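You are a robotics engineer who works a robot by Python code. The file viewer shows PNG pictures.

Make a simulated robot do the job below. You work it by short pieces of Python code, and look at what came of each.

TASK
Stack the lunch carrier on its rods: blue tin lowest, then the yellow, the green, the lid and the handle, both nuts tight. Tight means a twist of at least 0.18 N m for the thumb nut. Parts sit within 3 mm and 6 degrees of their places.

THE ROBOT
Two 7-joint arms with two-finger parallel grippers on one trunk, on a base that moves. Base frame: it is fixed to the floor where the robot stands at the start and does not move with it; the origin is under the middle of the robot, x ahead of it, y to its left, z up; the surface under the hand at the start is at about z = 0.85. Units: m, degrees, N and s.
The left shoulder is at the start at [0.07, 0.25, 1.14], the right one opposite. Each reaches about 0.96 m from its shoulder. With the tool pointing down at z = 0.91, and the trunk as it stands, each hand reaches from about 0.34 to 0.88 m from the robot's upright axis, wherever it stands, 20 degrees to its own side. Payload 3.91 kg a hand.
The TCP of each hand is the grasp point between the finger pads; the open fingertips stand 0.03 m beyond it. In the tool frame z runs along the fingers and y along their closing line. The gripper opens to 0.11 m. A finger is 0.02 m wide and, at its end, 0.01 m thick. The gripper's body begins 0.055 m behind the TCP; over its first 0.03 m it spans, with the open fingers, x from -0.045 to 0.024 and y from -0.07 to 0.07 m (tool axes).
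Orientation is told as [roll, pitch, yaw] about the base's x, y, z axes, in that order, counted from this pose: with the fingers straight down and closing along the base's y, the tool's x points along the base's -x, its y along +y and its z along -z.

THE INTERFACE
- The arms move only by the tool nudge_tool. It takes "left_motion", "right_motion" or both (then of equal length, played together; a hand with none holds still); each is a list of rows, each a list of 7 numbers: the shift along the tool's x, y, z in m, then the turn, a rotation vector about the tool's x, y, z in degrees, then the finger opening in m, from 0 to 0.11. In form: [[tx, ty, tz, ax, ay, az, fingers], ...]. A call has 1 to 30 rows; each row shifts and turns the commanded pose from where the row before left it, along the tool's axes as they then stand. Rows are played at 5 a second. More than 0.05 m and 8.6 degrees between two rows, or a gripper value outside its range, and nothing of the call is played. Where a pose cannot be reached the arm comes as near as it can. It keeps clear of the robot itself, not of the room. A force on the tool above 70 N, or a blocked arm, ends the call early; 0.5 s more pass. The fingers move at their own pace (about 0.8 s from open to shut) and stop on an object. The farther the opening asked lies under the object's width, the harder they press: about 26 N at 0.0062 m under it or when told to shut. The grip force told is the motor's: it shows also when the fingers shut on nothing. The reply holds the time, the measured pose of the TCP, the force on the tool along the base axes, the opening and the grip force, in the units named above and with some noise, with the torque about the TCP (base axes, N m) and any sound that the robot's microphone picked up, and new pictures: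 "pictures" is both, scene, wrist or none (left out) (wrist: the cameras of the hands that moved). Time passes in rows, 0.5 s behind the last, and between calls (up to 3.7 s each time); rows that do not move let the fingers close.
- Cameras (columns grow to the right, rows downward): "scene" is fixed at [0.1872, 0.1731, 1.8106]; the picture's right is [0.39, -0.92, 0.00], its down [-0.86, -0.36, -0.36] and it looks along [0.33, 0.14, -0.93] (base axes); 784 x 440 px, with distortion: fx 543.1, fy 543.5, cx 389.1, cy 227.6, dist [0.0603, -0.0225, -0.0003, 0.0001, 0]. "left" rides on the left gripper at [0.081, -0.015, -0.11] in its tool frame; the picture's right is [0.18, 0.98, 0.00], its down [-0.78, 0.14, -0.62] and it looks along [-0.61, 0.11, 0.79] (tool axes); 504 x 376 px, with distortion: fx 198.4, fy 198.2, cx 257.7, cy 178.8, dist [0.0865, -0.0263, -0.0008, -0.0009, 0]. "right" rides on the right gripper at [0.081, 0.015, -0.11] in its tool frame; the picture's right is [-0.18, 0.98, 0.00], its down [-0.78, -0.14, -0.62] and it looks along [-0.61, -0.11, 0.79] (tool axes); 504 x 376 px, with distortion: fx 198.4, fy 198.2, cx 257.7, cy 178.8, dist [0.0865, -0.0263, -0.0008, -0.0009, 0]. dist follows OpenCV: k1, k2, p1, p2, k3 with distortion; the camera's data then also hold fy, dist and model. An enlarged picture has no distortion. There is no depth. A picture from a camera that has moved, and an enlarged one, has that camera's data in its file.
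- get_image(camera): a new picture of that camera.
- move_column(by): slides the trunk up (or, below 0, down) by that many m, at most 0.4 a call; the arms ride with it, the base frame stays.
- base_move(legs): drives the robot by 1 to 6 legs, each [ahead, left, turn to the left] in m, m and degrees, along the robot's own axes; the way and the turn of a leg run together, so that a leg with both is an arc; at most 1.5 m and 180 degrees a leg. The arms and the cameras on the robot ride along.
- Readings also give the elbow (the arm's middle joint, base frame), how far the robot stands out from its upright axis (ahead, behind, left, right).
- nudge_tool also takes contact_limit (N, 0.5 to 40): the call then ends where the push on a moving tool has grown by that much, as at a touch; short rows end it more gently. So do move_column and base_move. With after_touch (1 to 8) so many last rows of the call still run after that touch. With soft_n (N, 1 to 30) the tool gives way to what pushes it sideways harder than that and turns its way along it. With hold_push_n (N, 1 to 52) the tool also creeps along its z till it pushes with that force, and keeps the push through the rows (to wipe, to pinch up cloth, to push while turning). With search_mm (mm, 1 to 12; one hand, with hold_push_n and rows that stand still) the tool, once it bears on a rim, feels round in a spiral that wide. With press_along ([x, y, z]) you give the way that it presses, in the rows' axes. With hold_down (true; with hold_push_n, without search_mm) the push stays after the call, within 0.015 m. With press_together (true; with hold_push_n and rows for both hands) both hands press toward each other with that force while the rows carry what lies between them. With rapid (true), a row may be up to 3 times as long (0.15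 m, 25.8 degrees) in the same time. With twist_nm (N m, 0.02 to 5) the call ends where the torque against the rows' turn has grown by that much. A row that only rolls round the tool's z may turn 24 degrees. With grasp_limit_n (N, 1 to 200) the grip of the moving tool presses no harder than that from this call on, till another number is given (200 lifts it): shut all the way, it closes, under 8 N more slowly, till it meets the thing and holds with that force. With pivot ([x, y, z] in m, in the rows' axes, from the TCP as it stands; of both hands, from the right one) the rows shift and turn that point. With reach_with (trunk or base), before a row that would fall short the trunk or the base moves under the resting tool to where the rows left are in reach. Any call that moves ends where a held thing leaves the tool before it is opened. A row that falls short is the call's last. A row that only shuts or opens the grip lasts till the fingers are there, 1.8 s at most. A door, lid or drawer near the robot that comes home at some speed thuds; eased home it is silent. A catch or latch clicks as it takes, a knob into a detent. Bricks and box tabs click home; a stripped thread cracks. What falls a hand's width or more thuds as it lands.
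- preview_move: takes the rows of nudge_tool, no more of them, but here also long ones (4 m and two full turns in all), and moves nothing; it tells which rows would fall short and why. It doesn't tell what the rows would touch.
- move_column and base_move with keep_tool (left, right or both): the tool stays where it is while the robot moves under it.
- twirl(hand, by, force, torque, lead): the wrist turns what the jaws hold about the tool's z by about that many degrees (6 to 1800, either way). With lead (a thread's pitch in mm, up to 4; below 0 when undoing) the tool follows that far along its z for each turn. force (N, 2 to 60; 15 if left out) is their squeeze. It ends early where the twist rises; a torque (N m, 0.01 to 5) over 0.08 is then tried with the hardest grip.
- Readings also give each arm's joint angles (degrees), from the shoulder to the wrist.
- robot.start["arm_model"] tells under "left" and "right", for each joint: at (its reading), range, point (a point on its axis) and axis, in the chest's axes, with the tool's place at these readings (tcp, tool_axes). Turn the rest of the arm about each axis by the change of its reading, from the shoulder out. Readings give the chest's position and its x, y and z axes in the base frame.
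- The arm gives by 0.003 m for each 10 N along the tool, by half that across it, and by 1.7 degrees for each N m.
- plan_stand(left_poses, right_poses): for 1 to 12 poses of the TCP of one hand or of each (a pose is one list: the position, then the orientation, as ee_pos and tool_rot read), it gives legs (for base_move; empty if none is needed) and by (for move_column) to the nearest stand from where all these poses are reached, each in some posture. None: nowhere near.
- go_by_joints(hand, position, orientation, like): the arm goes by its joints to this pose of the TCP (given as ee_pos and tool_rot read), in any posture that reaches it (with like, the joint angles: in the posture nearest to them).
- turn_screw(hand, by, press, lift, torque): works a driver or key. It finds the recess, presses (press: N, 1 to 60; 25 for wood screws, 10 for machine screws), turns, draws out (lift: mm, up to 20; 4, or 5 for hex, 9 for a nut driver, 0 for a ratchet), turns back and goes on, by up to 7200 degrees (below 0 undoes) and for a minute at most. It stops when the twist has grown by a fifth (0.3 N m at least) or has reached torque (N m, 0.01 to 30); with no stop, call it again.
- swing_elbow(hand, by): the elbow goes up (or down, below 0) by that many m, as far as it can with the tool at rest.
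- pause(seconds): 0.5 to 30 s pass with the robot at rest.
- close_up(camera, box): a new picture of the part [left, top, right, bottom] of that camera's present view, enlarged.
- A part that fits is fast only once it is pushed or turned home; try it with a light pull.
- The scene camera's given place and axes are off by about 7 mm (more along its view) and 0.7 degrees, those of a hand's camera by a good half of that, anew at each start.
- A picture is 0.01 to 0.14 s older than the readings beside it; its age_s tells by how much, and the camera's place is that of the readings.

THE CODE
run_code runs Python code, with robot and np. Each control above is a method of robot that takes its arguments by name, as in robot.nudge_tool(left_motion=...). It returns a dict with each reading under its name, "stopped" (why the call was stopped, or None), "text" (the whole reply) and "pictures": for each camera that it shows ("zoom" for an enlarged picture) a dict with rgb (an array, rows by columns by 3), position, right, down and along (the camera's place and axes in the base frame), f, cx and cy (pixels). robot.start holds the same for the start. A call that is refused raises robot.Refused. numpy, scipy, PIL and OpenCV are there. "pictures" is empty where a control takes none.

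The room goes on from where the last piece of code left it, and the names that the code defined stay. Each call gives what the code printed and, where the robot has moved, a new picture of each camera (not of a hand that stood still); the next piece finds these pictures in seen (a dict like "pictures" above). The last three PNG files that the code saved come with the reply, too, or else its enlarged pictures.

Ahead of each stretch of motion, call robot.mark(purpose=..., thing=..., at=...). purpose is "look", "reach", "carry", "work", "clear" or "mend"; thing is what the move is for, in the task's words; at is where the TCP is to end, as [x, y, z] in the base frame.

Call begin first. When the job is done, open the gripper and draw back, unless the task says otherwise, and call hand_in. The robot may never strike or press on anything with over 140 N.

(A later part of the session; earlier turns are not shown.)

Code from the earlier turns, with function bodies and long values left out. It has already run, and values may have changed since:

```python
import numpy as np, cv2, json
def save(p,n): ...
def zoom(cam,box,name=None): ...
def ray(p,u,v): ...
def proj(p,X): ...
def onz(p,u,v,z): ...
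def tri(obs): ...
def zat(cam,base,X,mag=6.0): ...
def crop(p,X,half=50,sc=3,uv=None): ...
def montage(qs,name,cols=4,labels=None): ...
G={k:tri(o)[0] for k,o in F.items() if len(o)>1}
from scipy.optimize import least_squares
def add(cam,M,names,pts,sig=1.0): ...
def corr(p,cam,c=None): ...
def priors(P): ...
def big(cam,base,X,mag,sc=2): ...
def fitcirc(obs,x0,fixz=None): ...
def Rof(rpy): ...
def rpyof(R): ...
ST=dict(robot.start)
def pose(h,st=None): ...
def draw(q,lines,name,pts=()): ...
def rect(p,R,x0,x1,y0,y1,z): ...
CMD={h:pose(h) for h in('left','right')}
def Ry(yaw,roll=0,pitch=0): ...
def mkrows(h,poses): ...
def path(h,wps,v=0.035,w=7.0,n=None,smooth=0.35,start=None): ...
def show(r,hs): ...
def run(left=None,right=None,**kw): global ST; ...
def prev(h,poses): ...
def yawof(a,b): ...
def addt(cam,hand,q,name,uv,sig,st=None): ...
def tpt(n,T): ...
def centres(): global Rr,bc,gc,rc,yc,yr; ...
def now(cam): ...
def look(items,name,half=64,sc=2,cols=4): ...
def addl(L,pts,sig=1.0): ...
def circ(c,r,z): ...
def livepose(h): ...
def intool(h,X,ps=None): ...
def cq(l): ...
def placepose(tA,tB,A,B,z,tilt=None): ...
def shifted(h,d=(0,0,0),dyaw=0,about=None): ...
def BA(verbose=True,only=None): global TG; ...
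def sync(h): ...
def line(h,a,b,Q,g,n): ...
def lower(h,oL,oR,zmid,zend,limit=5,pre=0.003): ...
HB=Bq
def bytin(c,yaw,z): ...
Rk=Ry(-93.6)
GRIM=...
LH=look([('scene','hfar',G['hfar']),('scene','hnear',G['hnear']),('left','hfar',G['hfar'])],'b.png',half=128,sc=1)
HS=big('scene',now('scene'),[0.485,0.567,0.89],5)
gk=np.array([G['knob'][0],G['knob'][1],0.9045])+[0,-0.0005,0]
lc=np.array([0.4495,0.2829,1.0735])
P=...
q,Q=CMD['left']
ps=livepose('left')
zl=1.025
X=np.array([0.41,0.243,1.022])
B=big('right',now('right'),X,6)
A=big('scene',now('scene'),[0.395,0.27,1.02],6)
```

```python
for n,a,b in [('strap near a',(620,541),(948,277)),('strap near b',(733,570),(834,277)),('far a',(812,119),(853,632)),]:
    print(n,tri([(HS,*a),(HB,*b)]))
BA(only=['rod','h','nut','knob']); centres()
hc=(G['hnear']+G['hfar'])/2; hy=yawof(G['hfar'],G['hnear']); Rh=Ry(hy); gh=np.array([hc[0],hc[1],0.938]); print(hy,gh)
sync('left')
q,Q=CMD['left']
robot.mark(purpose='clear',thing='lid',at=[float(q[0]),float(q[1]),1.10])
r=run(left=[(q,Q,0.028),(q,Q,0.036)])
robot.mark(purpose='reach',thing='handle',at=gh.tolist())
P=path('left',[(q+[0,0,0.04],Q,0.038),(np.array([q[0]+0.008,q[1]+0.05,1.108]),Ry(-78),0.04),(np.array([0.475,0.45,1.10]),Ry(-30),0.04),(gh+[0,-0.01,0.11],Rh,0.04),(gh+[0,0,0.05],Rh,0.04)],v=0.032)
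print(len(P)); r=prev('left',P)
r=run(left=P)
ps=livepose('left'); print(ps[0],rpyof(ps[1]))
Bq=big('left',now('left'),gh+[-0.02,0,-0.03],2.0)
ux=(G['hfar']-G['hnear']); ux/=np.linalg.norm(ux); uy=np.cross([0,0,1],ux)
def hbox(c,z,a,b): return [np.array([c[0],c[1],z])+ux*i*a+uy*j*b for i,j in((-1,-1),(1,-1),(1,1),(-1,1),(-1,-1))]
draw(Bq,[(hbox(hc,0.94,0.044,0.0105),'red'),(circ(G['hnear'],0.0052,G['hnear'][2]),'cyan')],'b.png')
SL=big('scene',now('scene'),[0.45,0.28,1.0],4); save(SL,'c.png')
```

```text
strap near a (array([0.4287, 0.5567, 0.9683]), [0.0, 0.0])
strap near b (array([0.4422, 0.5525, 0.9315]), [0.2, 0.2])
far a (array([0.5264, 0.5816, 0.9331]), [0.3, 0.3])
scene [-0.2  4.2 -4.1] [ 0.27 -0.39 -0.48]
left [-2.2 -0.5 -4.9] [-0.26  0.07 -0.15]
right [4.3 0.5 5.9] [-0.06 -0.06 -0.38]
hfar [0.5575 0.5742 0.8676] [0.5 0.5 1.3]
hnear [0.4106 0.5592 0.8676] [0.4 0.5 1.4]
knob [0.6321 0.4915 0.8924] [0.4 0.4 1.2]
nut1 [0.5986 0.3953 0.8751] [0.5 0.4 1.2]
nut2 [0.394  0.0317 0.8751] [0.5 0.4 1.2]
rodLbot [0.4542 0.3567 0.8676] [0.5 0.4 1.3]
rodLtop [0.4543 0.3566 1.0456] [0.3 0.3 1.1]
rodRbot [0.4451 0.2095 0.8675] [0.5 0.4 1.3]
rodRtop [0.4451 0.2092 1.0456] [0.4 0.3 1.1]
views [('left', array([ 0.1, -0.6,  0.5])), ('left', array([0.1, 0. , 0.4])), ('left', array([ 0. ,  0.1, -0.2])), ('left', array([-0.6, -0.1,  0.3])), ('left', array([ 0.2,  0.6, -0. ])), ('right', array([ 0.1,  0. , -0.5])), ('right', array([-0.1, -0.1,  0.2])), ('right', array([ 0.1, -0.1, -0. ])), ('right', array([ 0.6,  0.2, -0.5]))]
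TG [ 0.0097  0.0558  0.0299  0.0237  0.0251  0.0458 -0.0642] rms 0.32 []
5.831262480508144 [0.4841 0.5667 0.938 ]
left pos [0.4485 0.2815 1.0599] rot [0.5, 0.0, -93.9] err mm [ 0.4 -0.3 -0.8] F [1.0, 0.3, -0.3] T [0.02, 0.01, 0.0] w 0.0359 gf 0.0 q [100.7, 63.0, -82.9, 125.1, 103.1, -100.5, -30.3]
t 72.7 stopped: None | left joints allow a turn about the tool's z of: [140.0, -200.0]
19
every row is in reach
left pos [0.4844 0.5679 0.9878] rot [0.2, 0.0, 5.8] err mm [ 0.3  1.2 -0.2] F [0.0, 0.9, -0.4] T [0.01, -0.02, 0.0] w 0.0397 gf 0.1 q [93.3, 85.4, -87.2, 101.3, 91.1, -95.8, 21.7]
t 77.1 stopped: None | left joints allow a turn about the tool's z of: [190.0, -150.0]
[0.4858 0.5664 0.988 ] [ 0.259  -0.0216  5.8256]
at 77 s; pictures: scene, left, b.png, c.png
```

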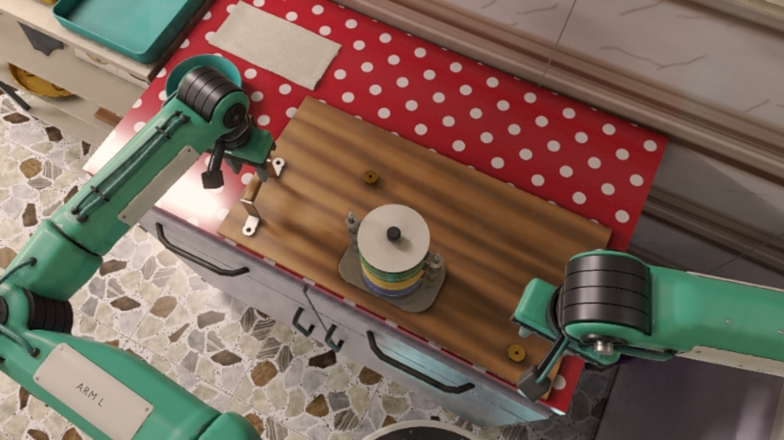

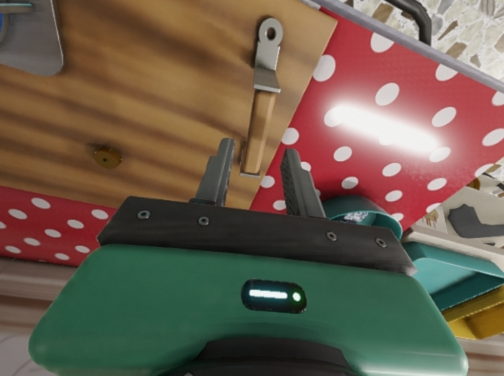

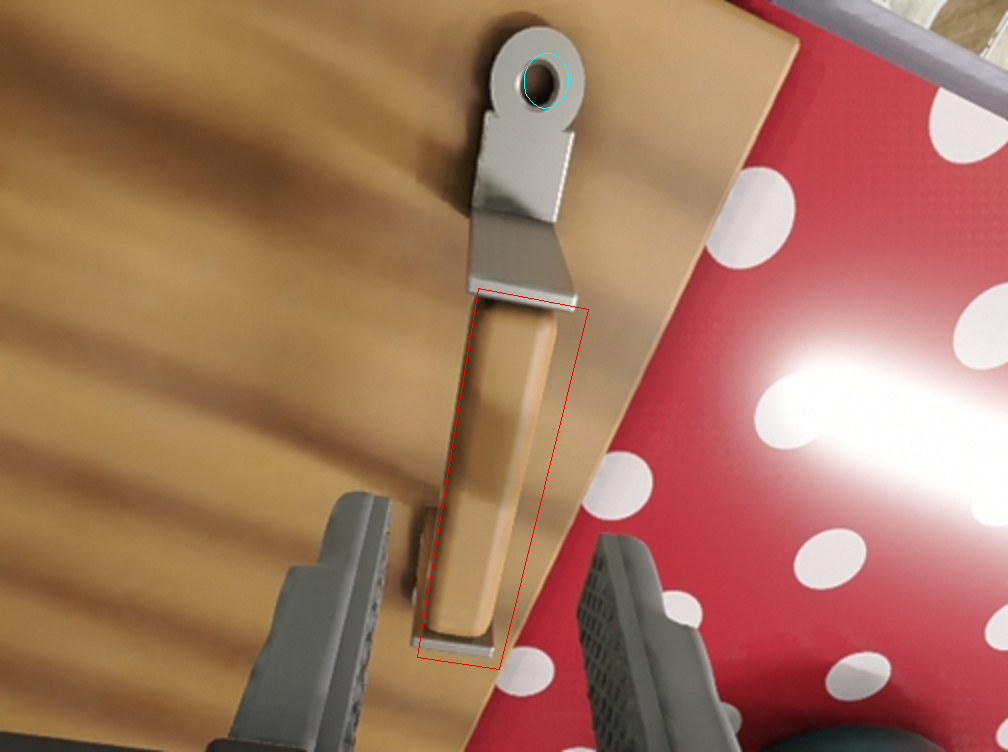

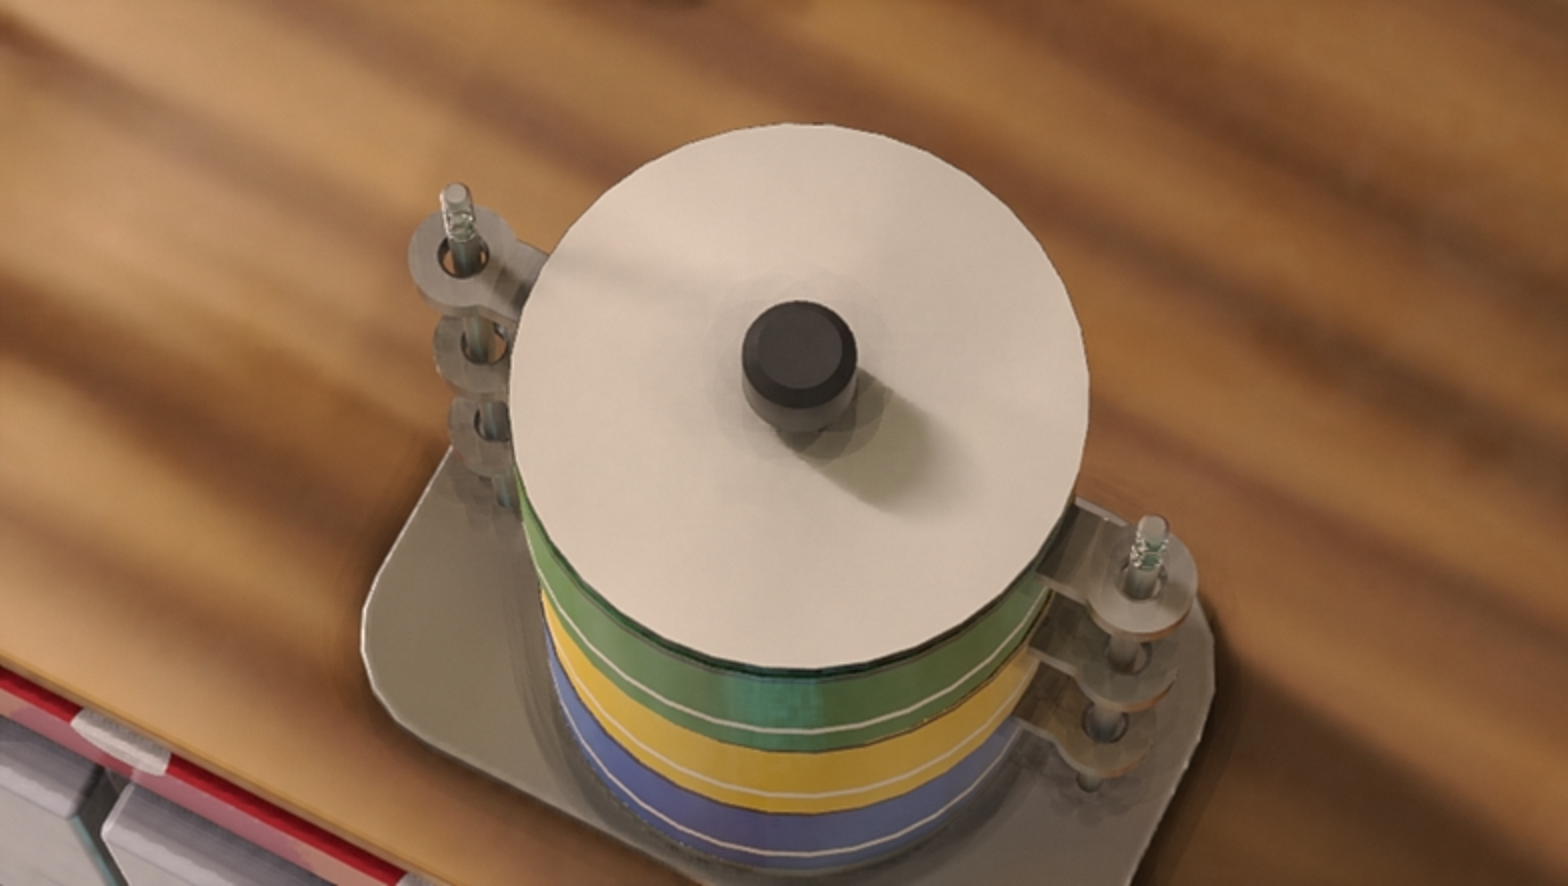

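```python
CMD['left']=(np.array([0.4848,0.5680,0.9879]),pose('left')[1])
gh=np.array([hc[0],hc[1],0.935])
r=run(left=path('left',[(gh+[0,0,0.02],Rh,0.034),(gh,Rh,0.03)],v=0.016))
p=pose('left')[0]; F=np.array(r['left_wrist_force'])
if np.linalg.norm(p-gh)<0.0035 and np.linalg.norm(F)<2.5:
    r=run(left=[(gh,Rh,0.0)])
    if 0.012<r['left_gripper_width']<0.022:
        robot.mark(purpose='carry',thing='handle',at=[0.4497,0.283,1.10])
        r=run(left=path('left',[(gh+[0,0,0.06],Rh,0.0)],v=0.02))
        d=np.array([0,0,0.06])
        L=look([('left','hnear',G['hnear']+d),('scene','hnear',G['hnear']+d),('scene','hfar',G['hfar']+d)],'a.png',half=128,sc=1)
```

```text
left pos [0.483  0.5654 0.9358] rot [0.1, 0.1, 6.2] err mm [-1.1 -1.3  0.8] F [0.0, -0.3, 0.3] T [0.04, 0.01, 0.0] w 0.0304 gf 0.0 q [87.9, 85.9, -89.4, 102.2, 89.3, -88.4, 22.5]
t 79.1 stopped: None | left joints allow a turn about the tool's z of: [190.0, -150.0]
left pos [0.4829 0.5657 0.9359] rot [0.0, 0.1, 6.2] err mm [-1.2 -1.   0.9] F [0.3, -0.8, 0.5] T [0.0, 0.0, 0.01] w 0.0173 gf 26.2 q [87.9, 85.9, -89.4, 102.1, 89.4, -88.5, 22.3]
t 79.7 stopped: None | left joints allow a turn about the tool's z of: [190.0, -150.0]
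left pos [0.4832 0.5665 0.9959] rot [0.1, 0.1, 6.2] err mm [-0.9 -0.2  0.9] F [0.8, -0.4, -1.1] T [0.02, 0.01, -0.01] w 0.0173 gf 26.0 q [91.5, 85.4, -84.3, 101.5, 91.4, -97.0, 22.3]
t 81.1 stopped: None | left joints allow a turn about the tool's z of: [190.0, -150.0]
at 81 s; pictures: scene, left, a.png
```

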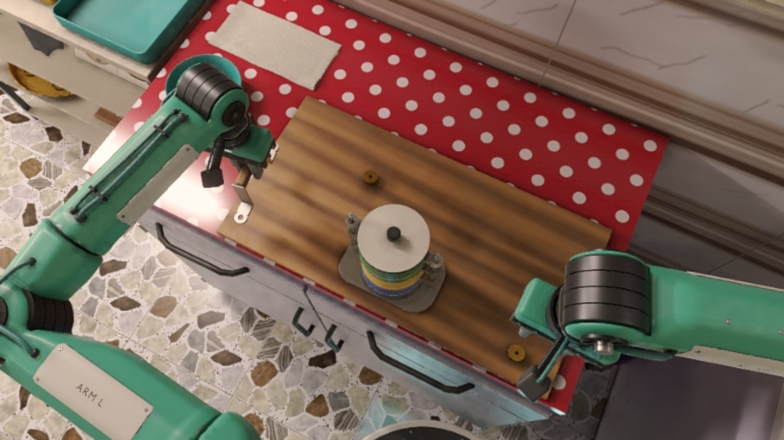

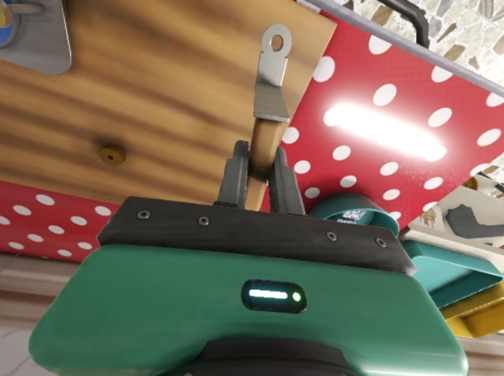

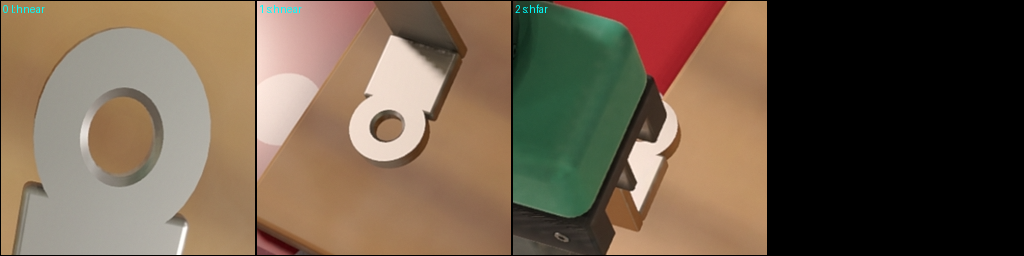

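```python
ps=livepose('left')
XA,e=tri([(cq(L[0]),122,137),(cq(L[1]),387,126)]); print(XA,e,intool('left',XA,ps))
def ontoolz(h,q,u,v,tz,ps):
    o,d=ray(q,u,v); o=ps[1].T@(o-ps[0]); d=ps[1].T@d; return o+d*(tz-o[2])/d[2]
tL=ontoolz('left',cq(L[0]),122,137,0.0683,ps); print(tL)
tR=tL+np.array([-0.1476,0,0]); tR[1]=0; tL[1]=tL[1]*0.5
pg,Rg=placepose(tL,tR,G['rodLtop'],G['rodRtop'],G['rodLtop'][2]+0.013); print(pg,rpyof(Rg))
P=path('left',[(np.array([0.483,0.555,1.08]),Ry(0),0),(np.array([0.48,0.48,1.145]),Ry(-28),0),(np.array([0.46,0.34,1.148]),Ry(-78),0),(np.array([pg[0],pg[1],1.148]),Rg,0),(pg,Rg,0)],v=0.03)
print(len(P)); r=prev('left',P)
if 'every row' in r['text']:
    r=run(left=P)
    ps=livepose('left'); XL=ps[0]+ps[1]@tL; XR=ps[0]+ps[1]@tR; print(ps[0],rpyof(ps[1]),XL,XR)
    L=look([('left','lugL',XL),('right','lugR',XR),('scene','lugR',XR),('scene','lugL',XL)],'a.png',half=100,sc=2,cols=2)
```

```text
[0.4117 0.5589 0.927 ] [0.0, 0.0] [0.0722 0.0007 0.0701]
[0.0723 0.0005 0.0683]
[0.4497 0.2844 1.1269] [  0.       0.     -93.4395]
19
every row is in reach
left pos [0.4504 0.2832 1.1266] rot [0.1, -0.5, -93.1] err mm [ 0.7 -1.2 -0.3] F [-0.7, -0.6, -0.6] T [0.0, -0.03, 0.03] w 0.0173 gf 25.5 q [105.2, 60.6, -77.6, 120.4, 110.1, -107.4, -29.4]
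t 85.5 stopped: None | left joints allow a turn about the tool's z of: [140.0, -200.0]
[0.4487 0.2833 1.1274] [  0.0759  -0.4012 -93.1108] [0.453  0.355  1.0586] [0.4447 0.2077 1.0597]
at 85 s; pictures: scene, left, a.png
```

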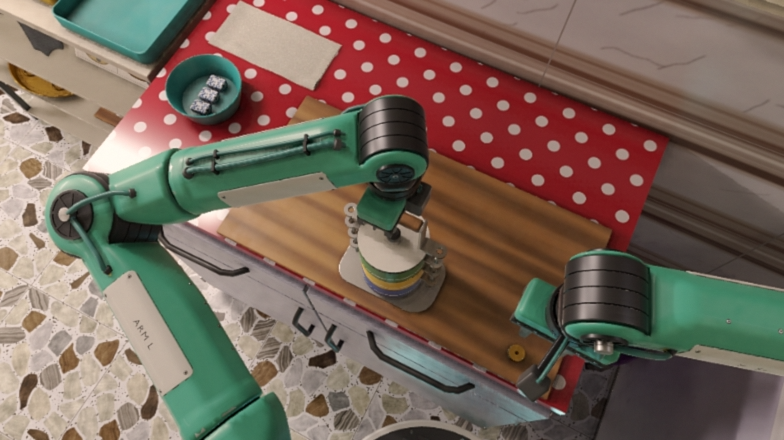

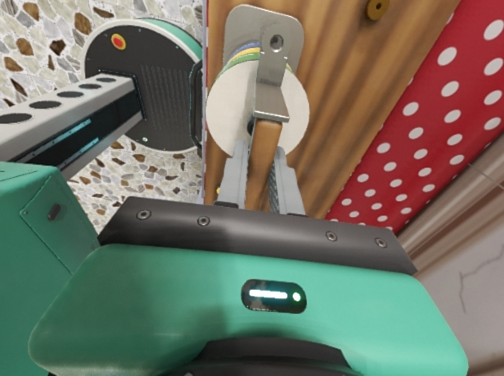

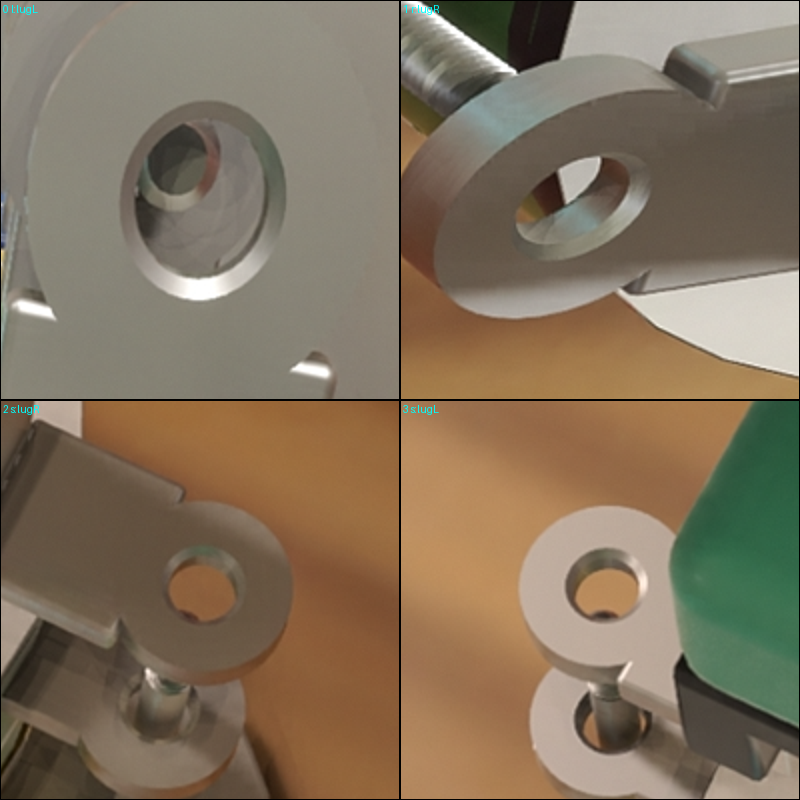

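```python
X2,e=tri([(cq(L[1]),582,204),(cq(L[2]),204,587)]); print(X2,e)
X1=onz(cq(L[3]),607,585,X2[2]-0.0005); print(np.linalg.norm(X1-X2))
oL,oR=X1-G['rodLtop'],X2-G['rodRtop']; print('offs',oL*1000,oR*1000)
print('hand cam',(onz(cq(L[0]),203,200,X1[2])-onz(cq(L[0]),177,162,G['rodLtop'][2]))*1000)
if max(np.abs(oL[:2]).max(),np.abs(oR[:2]).max())<0.003:
    r=lower('left',oL,oR,1.2,1.093,limit=6,pre=0.002)
    print(livepose('left')[0])
    save(big('scene',now('scene'),[0.45,0.28,1.03],4),'a.png'); save(big('right',now('right'),[0.446,0.22,1.03],4),'b.png')
```

```text
[0.447  0.2082 1.0571] [0.3, 0.3]
0.14767507069026564
offs [ 1.5395 -0.9417 11.0224] [ 1.9028 -0.9376 11.5044]
hand cam [ 1.136  -0.9713 11.0224]
left pos [0.4476 0.2845 1.1009] rot [0.0, -0.1, -93.2] err mm [-0.3 -0.8  7.9] F [0.2, 0.7, 0.6] T [0.09, -0.01, -0.03] w 0.0173 gf 25.7 q [102.6, 61.8, -78.2, 122.6, 107.6, -105.5, -29.4]
t 88.2 stopped: stopped in row 11 (left hand): the force on the tool changed by as much as was asked; the commanded pose now lies on the row's line, as far along as the tool got | left joints allow a turn about the tool's z of: [140.0, -200.0] / stopped in row 11 (left hand): the force on the tool changed by as much as was asked; the commanded pose now lies on the row's line, as far along as the tool got
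[0.4463 0.2831 1.1014]
at 88 s; pictures: scene, left, a.png, b.png
```

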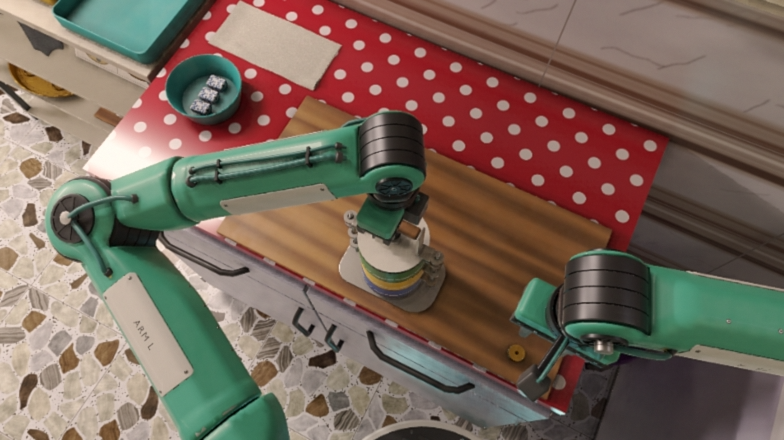

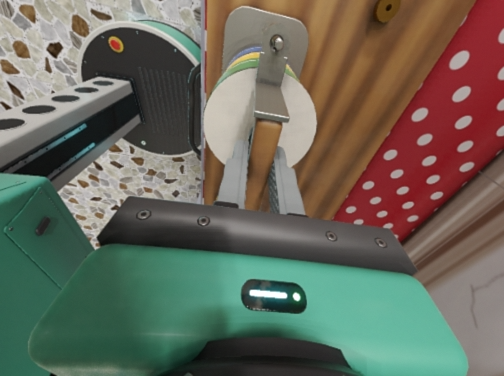

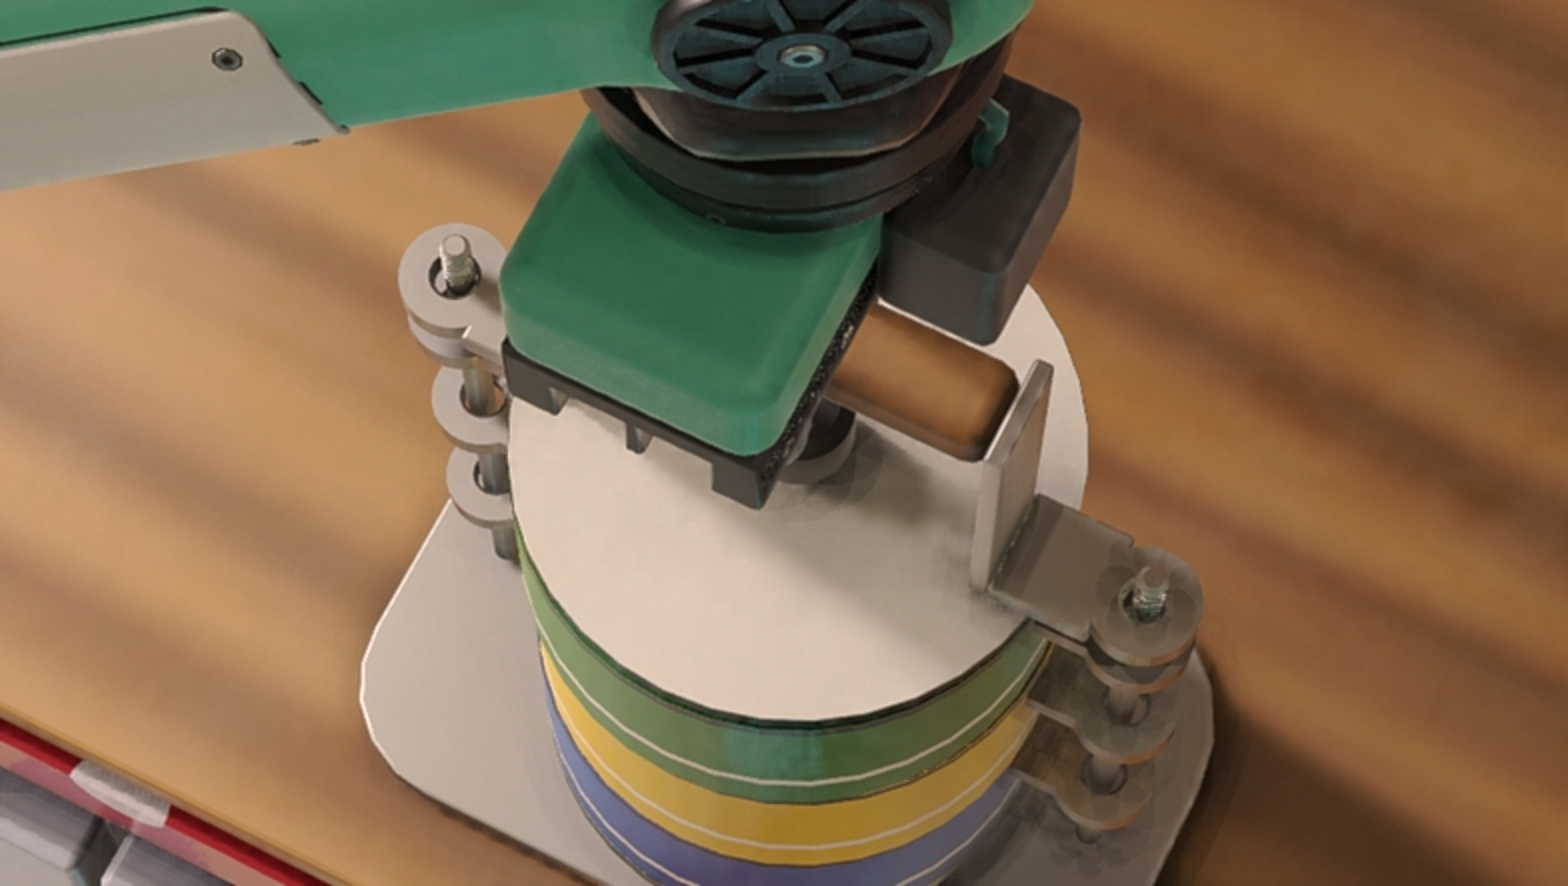

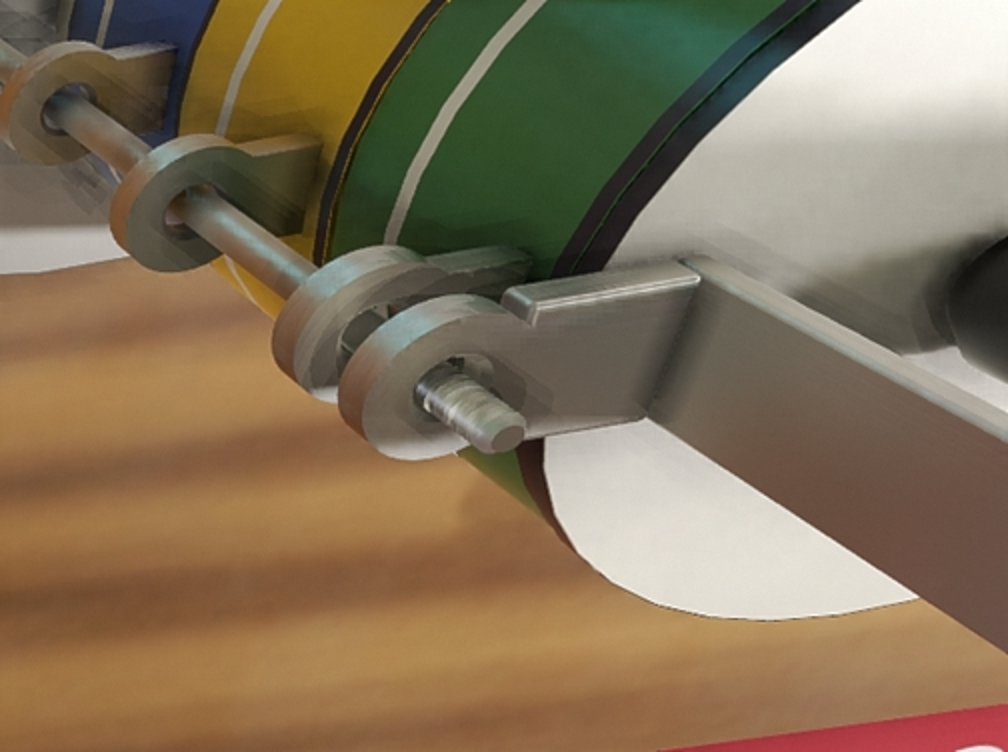

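```python
psr=livepose('right')
FQ=big('right',now('right'),psr[0]+psr[1]@[0,0,0.0],2.6); save(FQ,'a.png')
NQ=big('right',now('right'),G['nut2'],6); 
NL=big('left',now('left'),G['nut1'],6); 
NS=big('scene',now('scene'),G['nut1'],6)
Mq=montage([crop(NQ,G['nut2'],half=150,sc=1),crop(NL,G['nut1'],half=150,sc=1),crop(NS,G['nut1'],half=150,sc=1)],'b.png',cols=3)
print(ST['right_gripper_width'])
```

```text
0.0391
at 88 s; pictures: a.png, b.png
```

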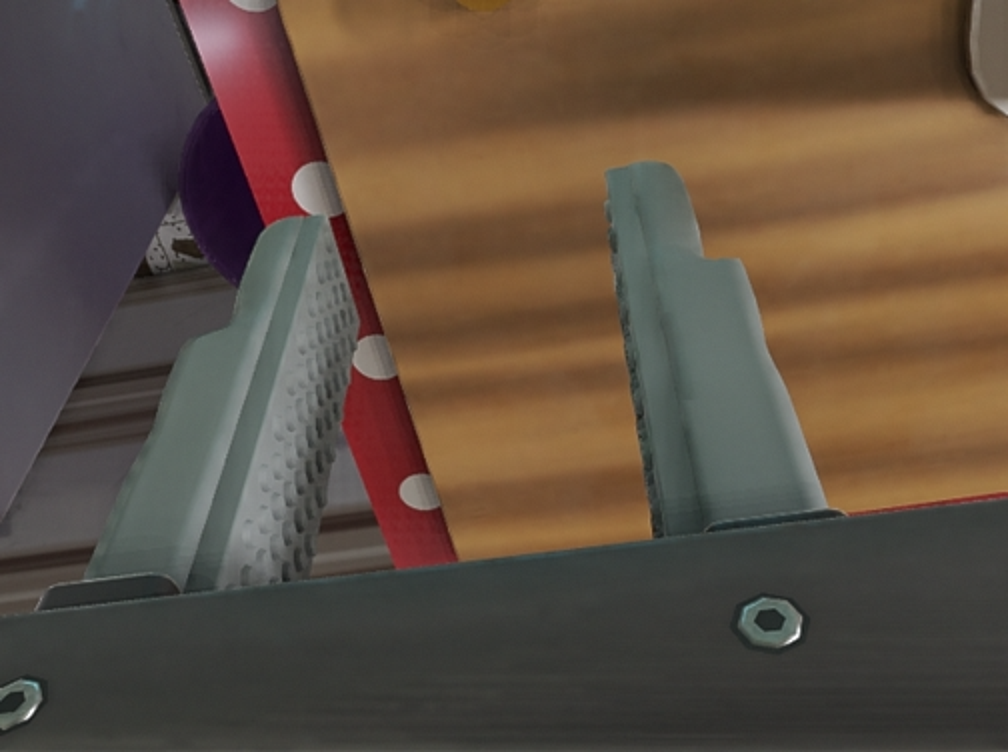

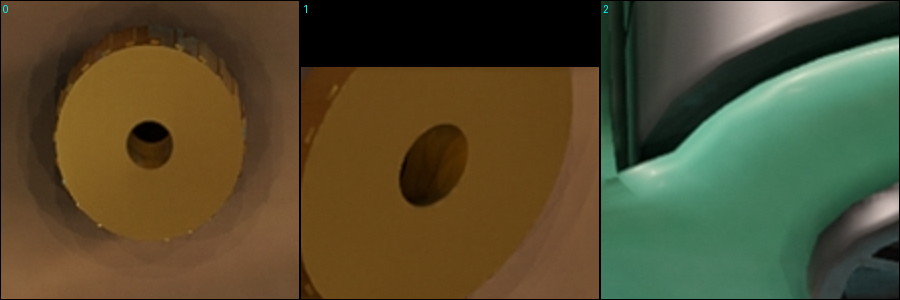

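```python
def mirror(a,b):
    def tr(uv):
        o,d=ray(FQ,*uv); return psr[1].T@(o-psr[0]),psr[1].T@d
    (o1,d1),(o2,d2)=tr(a),tr(b); m=np.array([1,-1,1]); o2,d2=o2*m,d2*m
    t=np.linalg.lstsq(np.stack([d1,-d2],1),o2-o1,rcond=None)[0]; X=(o1+d1*t[0]+o2+d2*t[1])/2
    return X-[0,0.01955,0],np.linalg.norm(o1+d1*t[0]-o2-d2*t[1]).round(4)
for n,a,b in[('tip inner',(607,171),(324,215)),('tip outer',(668,165),(266,228)),('step in',(703,258),(231,327)),('step out',(741,260),(186,343)),('waist',(768,350),(150,437)),('root',(827,510),(85,579)),('carr in',(708,529),(177,587)),('carr out',(843,513),(45,590))]:
    print(n,*mirror(a,b))
z=G['nut2'][2]
print('nut dia',np.linalg.norm(onz(Mq[0],56,143,z)-onz(Mq[0],245,143,z)),'hole',np.linalg.norm(onz(Mq[0],127,145,z)-onz(Mq[0],173,145,z)))
top=onz(Mq[0],150,45,z)
for zz in (0.858,0.86,0.862,0.864): print(zz,onz(Mq[0],150,26,zz)[:2]-top[:2])
```

```text
tip inner [0.01   0.001  0.0288] 0.0
tip outer [0.0103 0.0094 0.0272] 0.0
step in [0.0077 0.0109 0.0058] 0.0
step out [ 0.0102  0.0146 -0.0003] 0.0003
waist [ 0.0101  0.0142 -0.0184] 0.0004
root [ 0.0093  0.0149 -0.0399] 0.0017
carr in [ 0.0109  0.0043 -0.043 ] 0.0004
carr out [ 0.0139  0.0149 -0.0451] 0.0015
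nut dia 0.02709577579994646 hole 0.0065979944280021
0.858 [ 0.0014 -0.0007]
0.86 [ 0.0009 -0.0005]
0.862 [ 0.0005 -0.0004]
0.864 [ 0.0001 -0.0002]
at 88 s; pictures: none, as the robot has not moved
```

```python
sync('left')
q,Q=CMD['left']
robot.mark(purpose='clear',thing='handle',at=[float(q[0]),float(q[1]),1.145])
r=run(left=[(q,Q,0.026),(q,Q,0.036)])
Rn=Ry(-51); gn=np.array([G['nut1'][0],G['nut1'][1],0.895])
robot.mark(purpose='reach',thing='nut',at=gn.tolist())
P=path('left',[(q+[0,0,0.05],Q,0.04),(np.array([0.51,0.31,1.15]),Ry(-85),0.04),(np.array([0.58,0.38,1.08]),Ry(-60),0.04),(gn+[0,0,0.09],Rn,0.04),(gn+[0,0,0.03],Rn,0.04)],v=0.032)
print(len(P)); r=prev('left',P)
r=run(left=P)
ps=livepose('left'); print(ps[0],rpyof(ps[1]))
L=look([('left','nut1',G['nut1']),('scene','nut1',G['nut1']),('right','nut1',G['nut1'])],'a.png',half=160,sc=1,cols=3)
SL=big('scene',now('scene'),[0.45,0.28,1.04],4); save(SL,'c.png')
```

```text
left pos [0.4476 0.2846 1.1006] rot [-0.1, -0.1, -93.3] err mm [ 0.6  0.8 -0.5] F [0.1, 0.1, -0.5] T [0.01, 0.01, 0.02] w 0.0356 gf 0.0 q [102.5, 61.8, -78.2, 122.6, 107.6, -105.5, -29.4]
t 88.9 stopped: None | left joints allow a turn about the tool's z of: [140.0, -200.0]
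14
every row is in reach
left pos [0.5987 0.395  0.9232] rot [0.1, 0.0, -51.4] err mm [ 0.1 -0.3 -1.8] F [-0.1, -0.5, -0.2] T [0.04, 0.01, 0.03] w 0.0394 gf 0.1 q [88.0, 61.0, -91.0, 96.1, 88.4, -87.2, -16.0]
t 92.1 stopped: None | left joints allow a turn about the tool's z of: [150.0, -180.0]
[0.5987 0.3952 0.924 ] [  0.2747   0.092  -51.123 ]
at 92 s; pictures: scene, left, a.png, c.png
```

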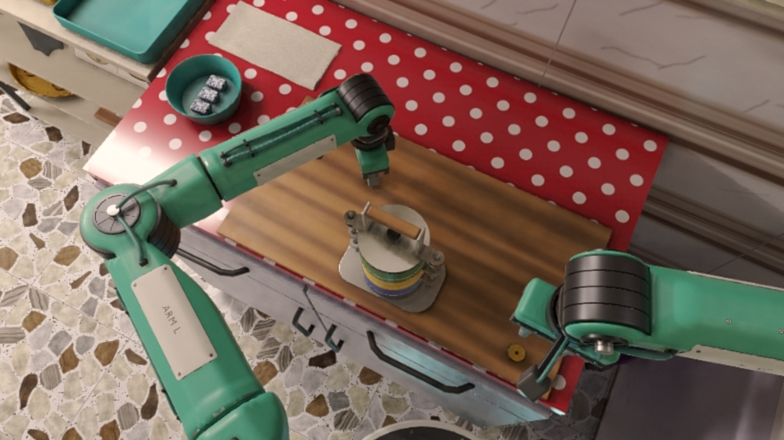

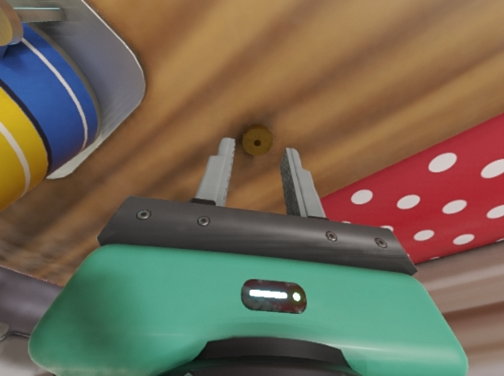

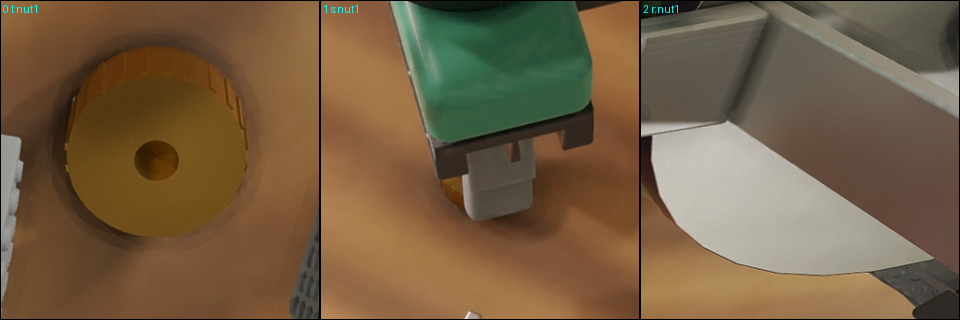

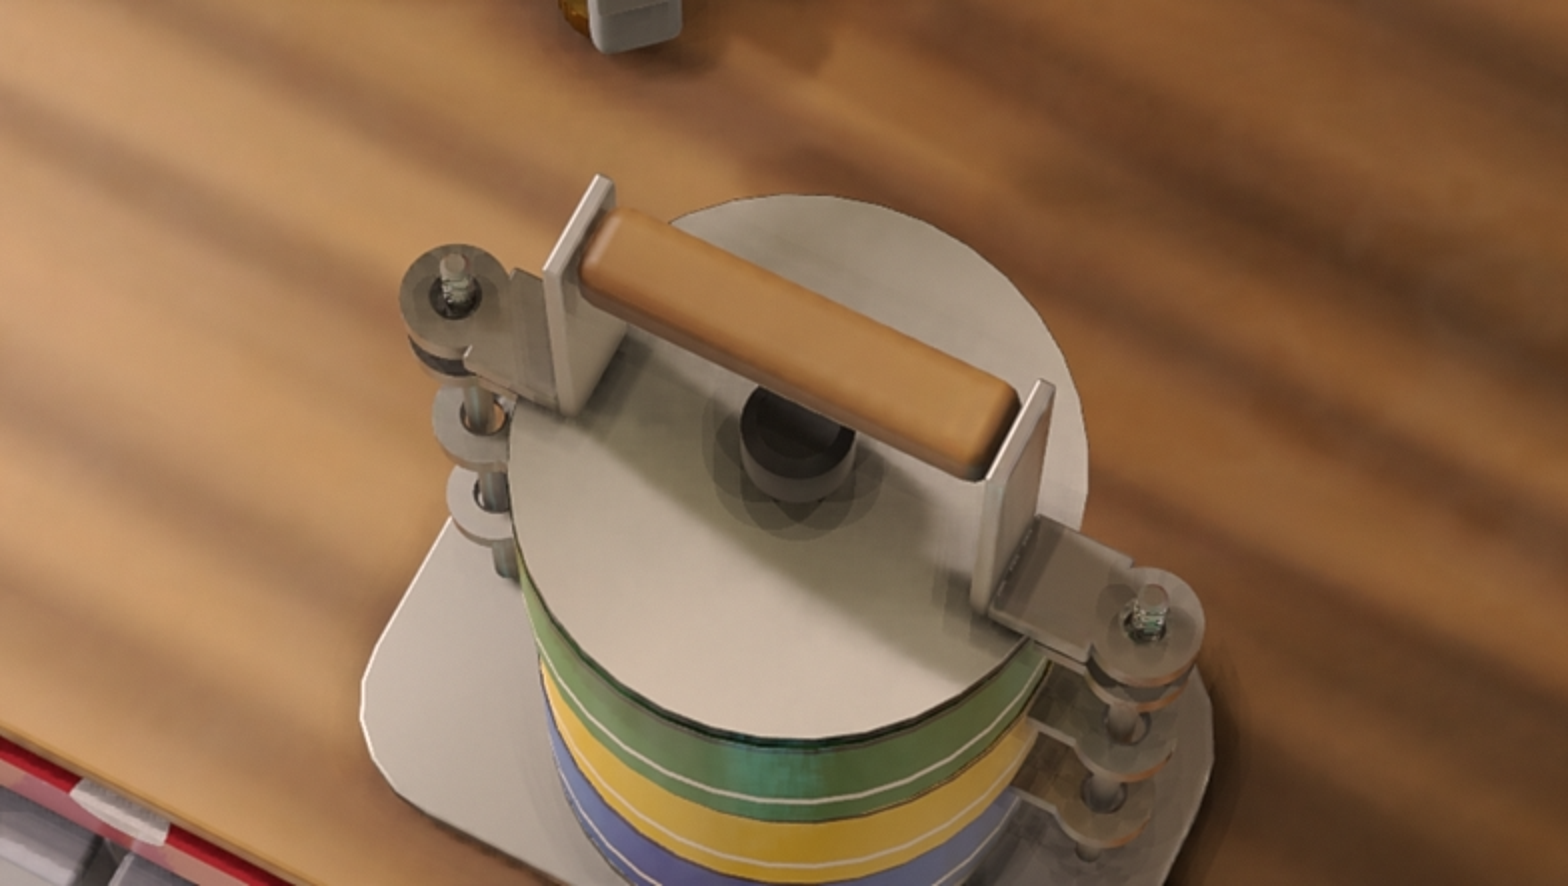

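```python
q=cq(L[0]); z=G['nut1'][2]
Xn=onz(q,157,160,z); print(Xn-G['nut1'],intool('left',Xn,ps))
print('dia',np.linalg.norm(onz(q,67,158,z)-onz(q,246,158,z)))
top=onz(q,157,76,z)
for zz in (0.858,0.86,0.862,0.864): print(zz,np.linalg.norm(onz(q,157,46,zz)[:2]-Xn[:2]),np.linalg.norm(top[:2]-Xn[:2]))
print('upright corners',[onz(SL,*uv,1.101)[:2]-G['rodLtop'][:2] for uv in[(543,271),(597,175)]],[onz(SL,*uv,1.101)[:2]-G['rodRtop'][:2] for uv in[(1000,484),(1055,385)]])
print('rods',onz(SL,454,265,G['rodLtop'][2])-G['rodLtop'],onz(SL,1153,597,G['rodLtop'][2])-G['rodRtop'])
```

```text
[-0.0003 -0.0004  0.    ] [-0.0001 -0.0007  0.0488]
dia 0.027011004654120603
0.858 0.01081462251504309 0.013483502801126751
0.86 0.011653702082498564 0.013483502801126751
0.862 0.012492787750119144 0.013483502801126751
0.864 0.013331878366102941 0.013483502801126751
upright corners [array([-0.0147, -0.0283]), array([ 0.0061, -0.0294])] [array([-0.0104,  0.0295]), array([0.0105, 0.0277])]
rods [-0.0003  0.0001  0.    ] [-0.0001  0.0002 -0.    ]
at 92 s; pictures: none, as the robot has not moved
```

```python
sync('left')
gn=np.array([Xn[0],Xn[1],0.896])
r=run(left=path('left',[(gn,Rn,0.036)],v=0.01))
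ps=livepose('left'); print(ps[0])
L=look([('left','nut1',G['nut1'])],'a.png',half=160,sc=2,cols=1)
```

```text
left pos [0.5993 0.3949 0.8968] rot [-0.1, 0.0, -50.8] err mm [ 1.  -0.   0.8] F [-0.2, 0.4, 0.7] T [-0.01, -0.03, 0.03] w 0.0369 gf 0.1 q [85.5, 60.6, -91.5, 95.5, 87.2, -84.7, -15.7]
t 93.6 stopped: None | left joints allow a turn about the tool's z of: [150.0, -180.0]
[0.5989 0.3926 0.8977]
at 94 s; pictures: scene, left, a.png
```

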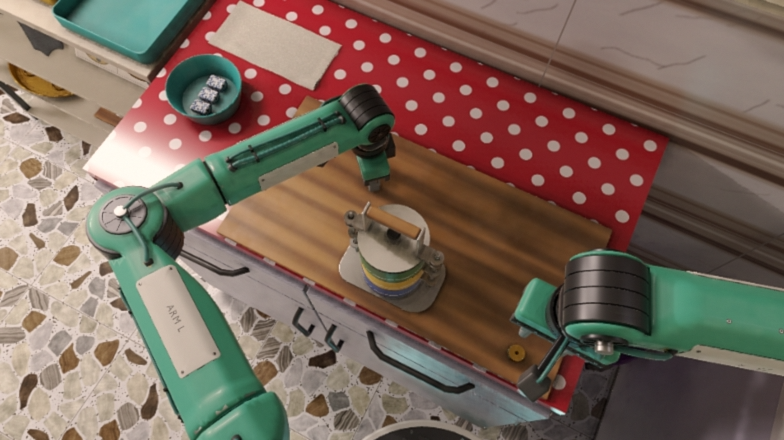

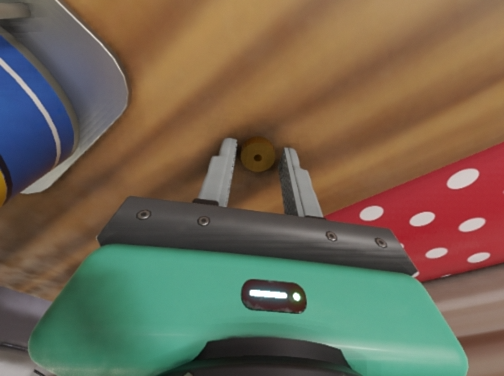

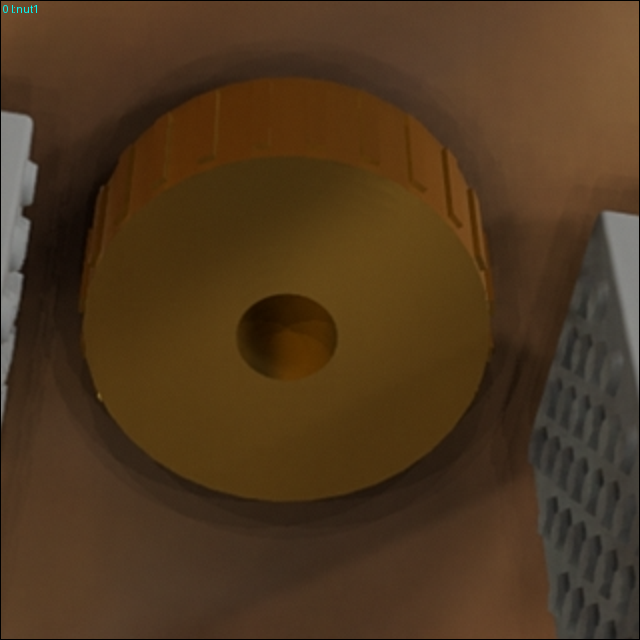

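```python
def toolcam(q,ps):
    t=dict(q); t['position']=ps[1].T@(q['position']-ps[0])
    for k in('right','down','along'): t[k]=ps[1].T@q[k]
    return t
def nutfit(q,ps,hole,edge,R=0.0135):
    t=toolcam(q,ps)
    def res(x):
        c=onz(t,*hole,x[0]); return [(np.linalg.norm(onz(t,*e,x[0])-c)-R)*1000 for e in edge]
    s=least_squares(res,[0.02]); return onz(t,*hole,s.x[0]),np.round(s.fun,2)
q=cq(L[0]); Xt,e=nutfit(q,ps,(287,336),[(83,325),(491,328),(288,156),(290,501)]); print(Xt,e)
t=toolcam(q,ps)
for zz in(0.030,0.031,0.032,0.033,0.034): print(zz,np.linalg.norm(onz(t,290,77,zz)[:2]-Xt[:2]))
print(ontoolz('left',q,287,336,0.0217,ps))
```

```text
[ 0.0009 -0.0006  0.0221] [ 0.05  0.04 -0.17  0.07]
0.03 0.014874229181490421
0.031 0.014383460809976177
0.032 0.013892695406890618
0.033 0.013401933298336407
0.034 0.012911174859995338
[ 0.0012 -0.0006  0.0217]
at 94 s; pictures: none, as the robot has not moved
```

```python
q0,Q=CMD['left']; q1=q0+Q@np.array([0.001,-0.0005,0.001])
r=run(left=[(q1,Q,0.033),(q1,Q,0.031),(q1,Q,0.0)])
if 0.024<r['left_gripper_width']<0.029:
    rl=G['rodLtop'].copy(); hv=rl+[0,0,0.032+0.034]
    robot.mark(purpose='carry',thing='nut',at=[float(rl[0]),float(rl[1]),1.077])
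    P=path('left',[(q1+[0,0,0.05],Q,0),(np.array([0.56,0.405,1.06]),Q,0),(np.array([0.49,0.385,1.118]),Q,0),(hv+[0,0,0.006],Rn,0),(hv,Rn,0)],v=0.03)
    print(len(P)); r=run(left=P)
    ps=livepose('left'); print(ps[0],rpyof(ps[1]))
    Xn=ps[0]+ps[1]@[0,0,0.021]
    L=look([('left','nut',Xn),('left','rodLtop',rl),('scene','nut',Xn),('scene','rodLtop',rl)],'a.png',half=160,sc=2,cols=2)
```

```text
left pos [0.598  0.3953 0.8958] rot [-0.3, 0.0, -50.8] err mm [ 0.7 -0.1  0.8] F [0.6, -0.6, 0.4] T [-0.03, 0.0, 0.0] w 0.0253 gf 25.5 q [85.3, 60.8, -91.4, 95.5, 87.3, -84.6, -15.9]
t 94.6 stopped: None | left joints allow a turn about the tool's z of: [150.0, -180.0]
13
left pos [0.4562 0.3566 1.1143] rot [-0.2, 0.1, -50.8] err mm [1.9 0.  2.7] F [-0.2, 0.4, -0.7] T [-0.01, -0.01, -0.01] w 0.0253 gf 26.3 q [105.1, 69.6, -80.2, 118.2, 106.6, -108.3, 1.0]
t 97.5 stopped: None | left joints allow a turn about the tool's z of: [170.0, -170.0]
[0.457  0.3562 1.1152] [ -0.0923  -0.0295 -50.7034]
at 98 s; pictures: scene, left, a.png
```

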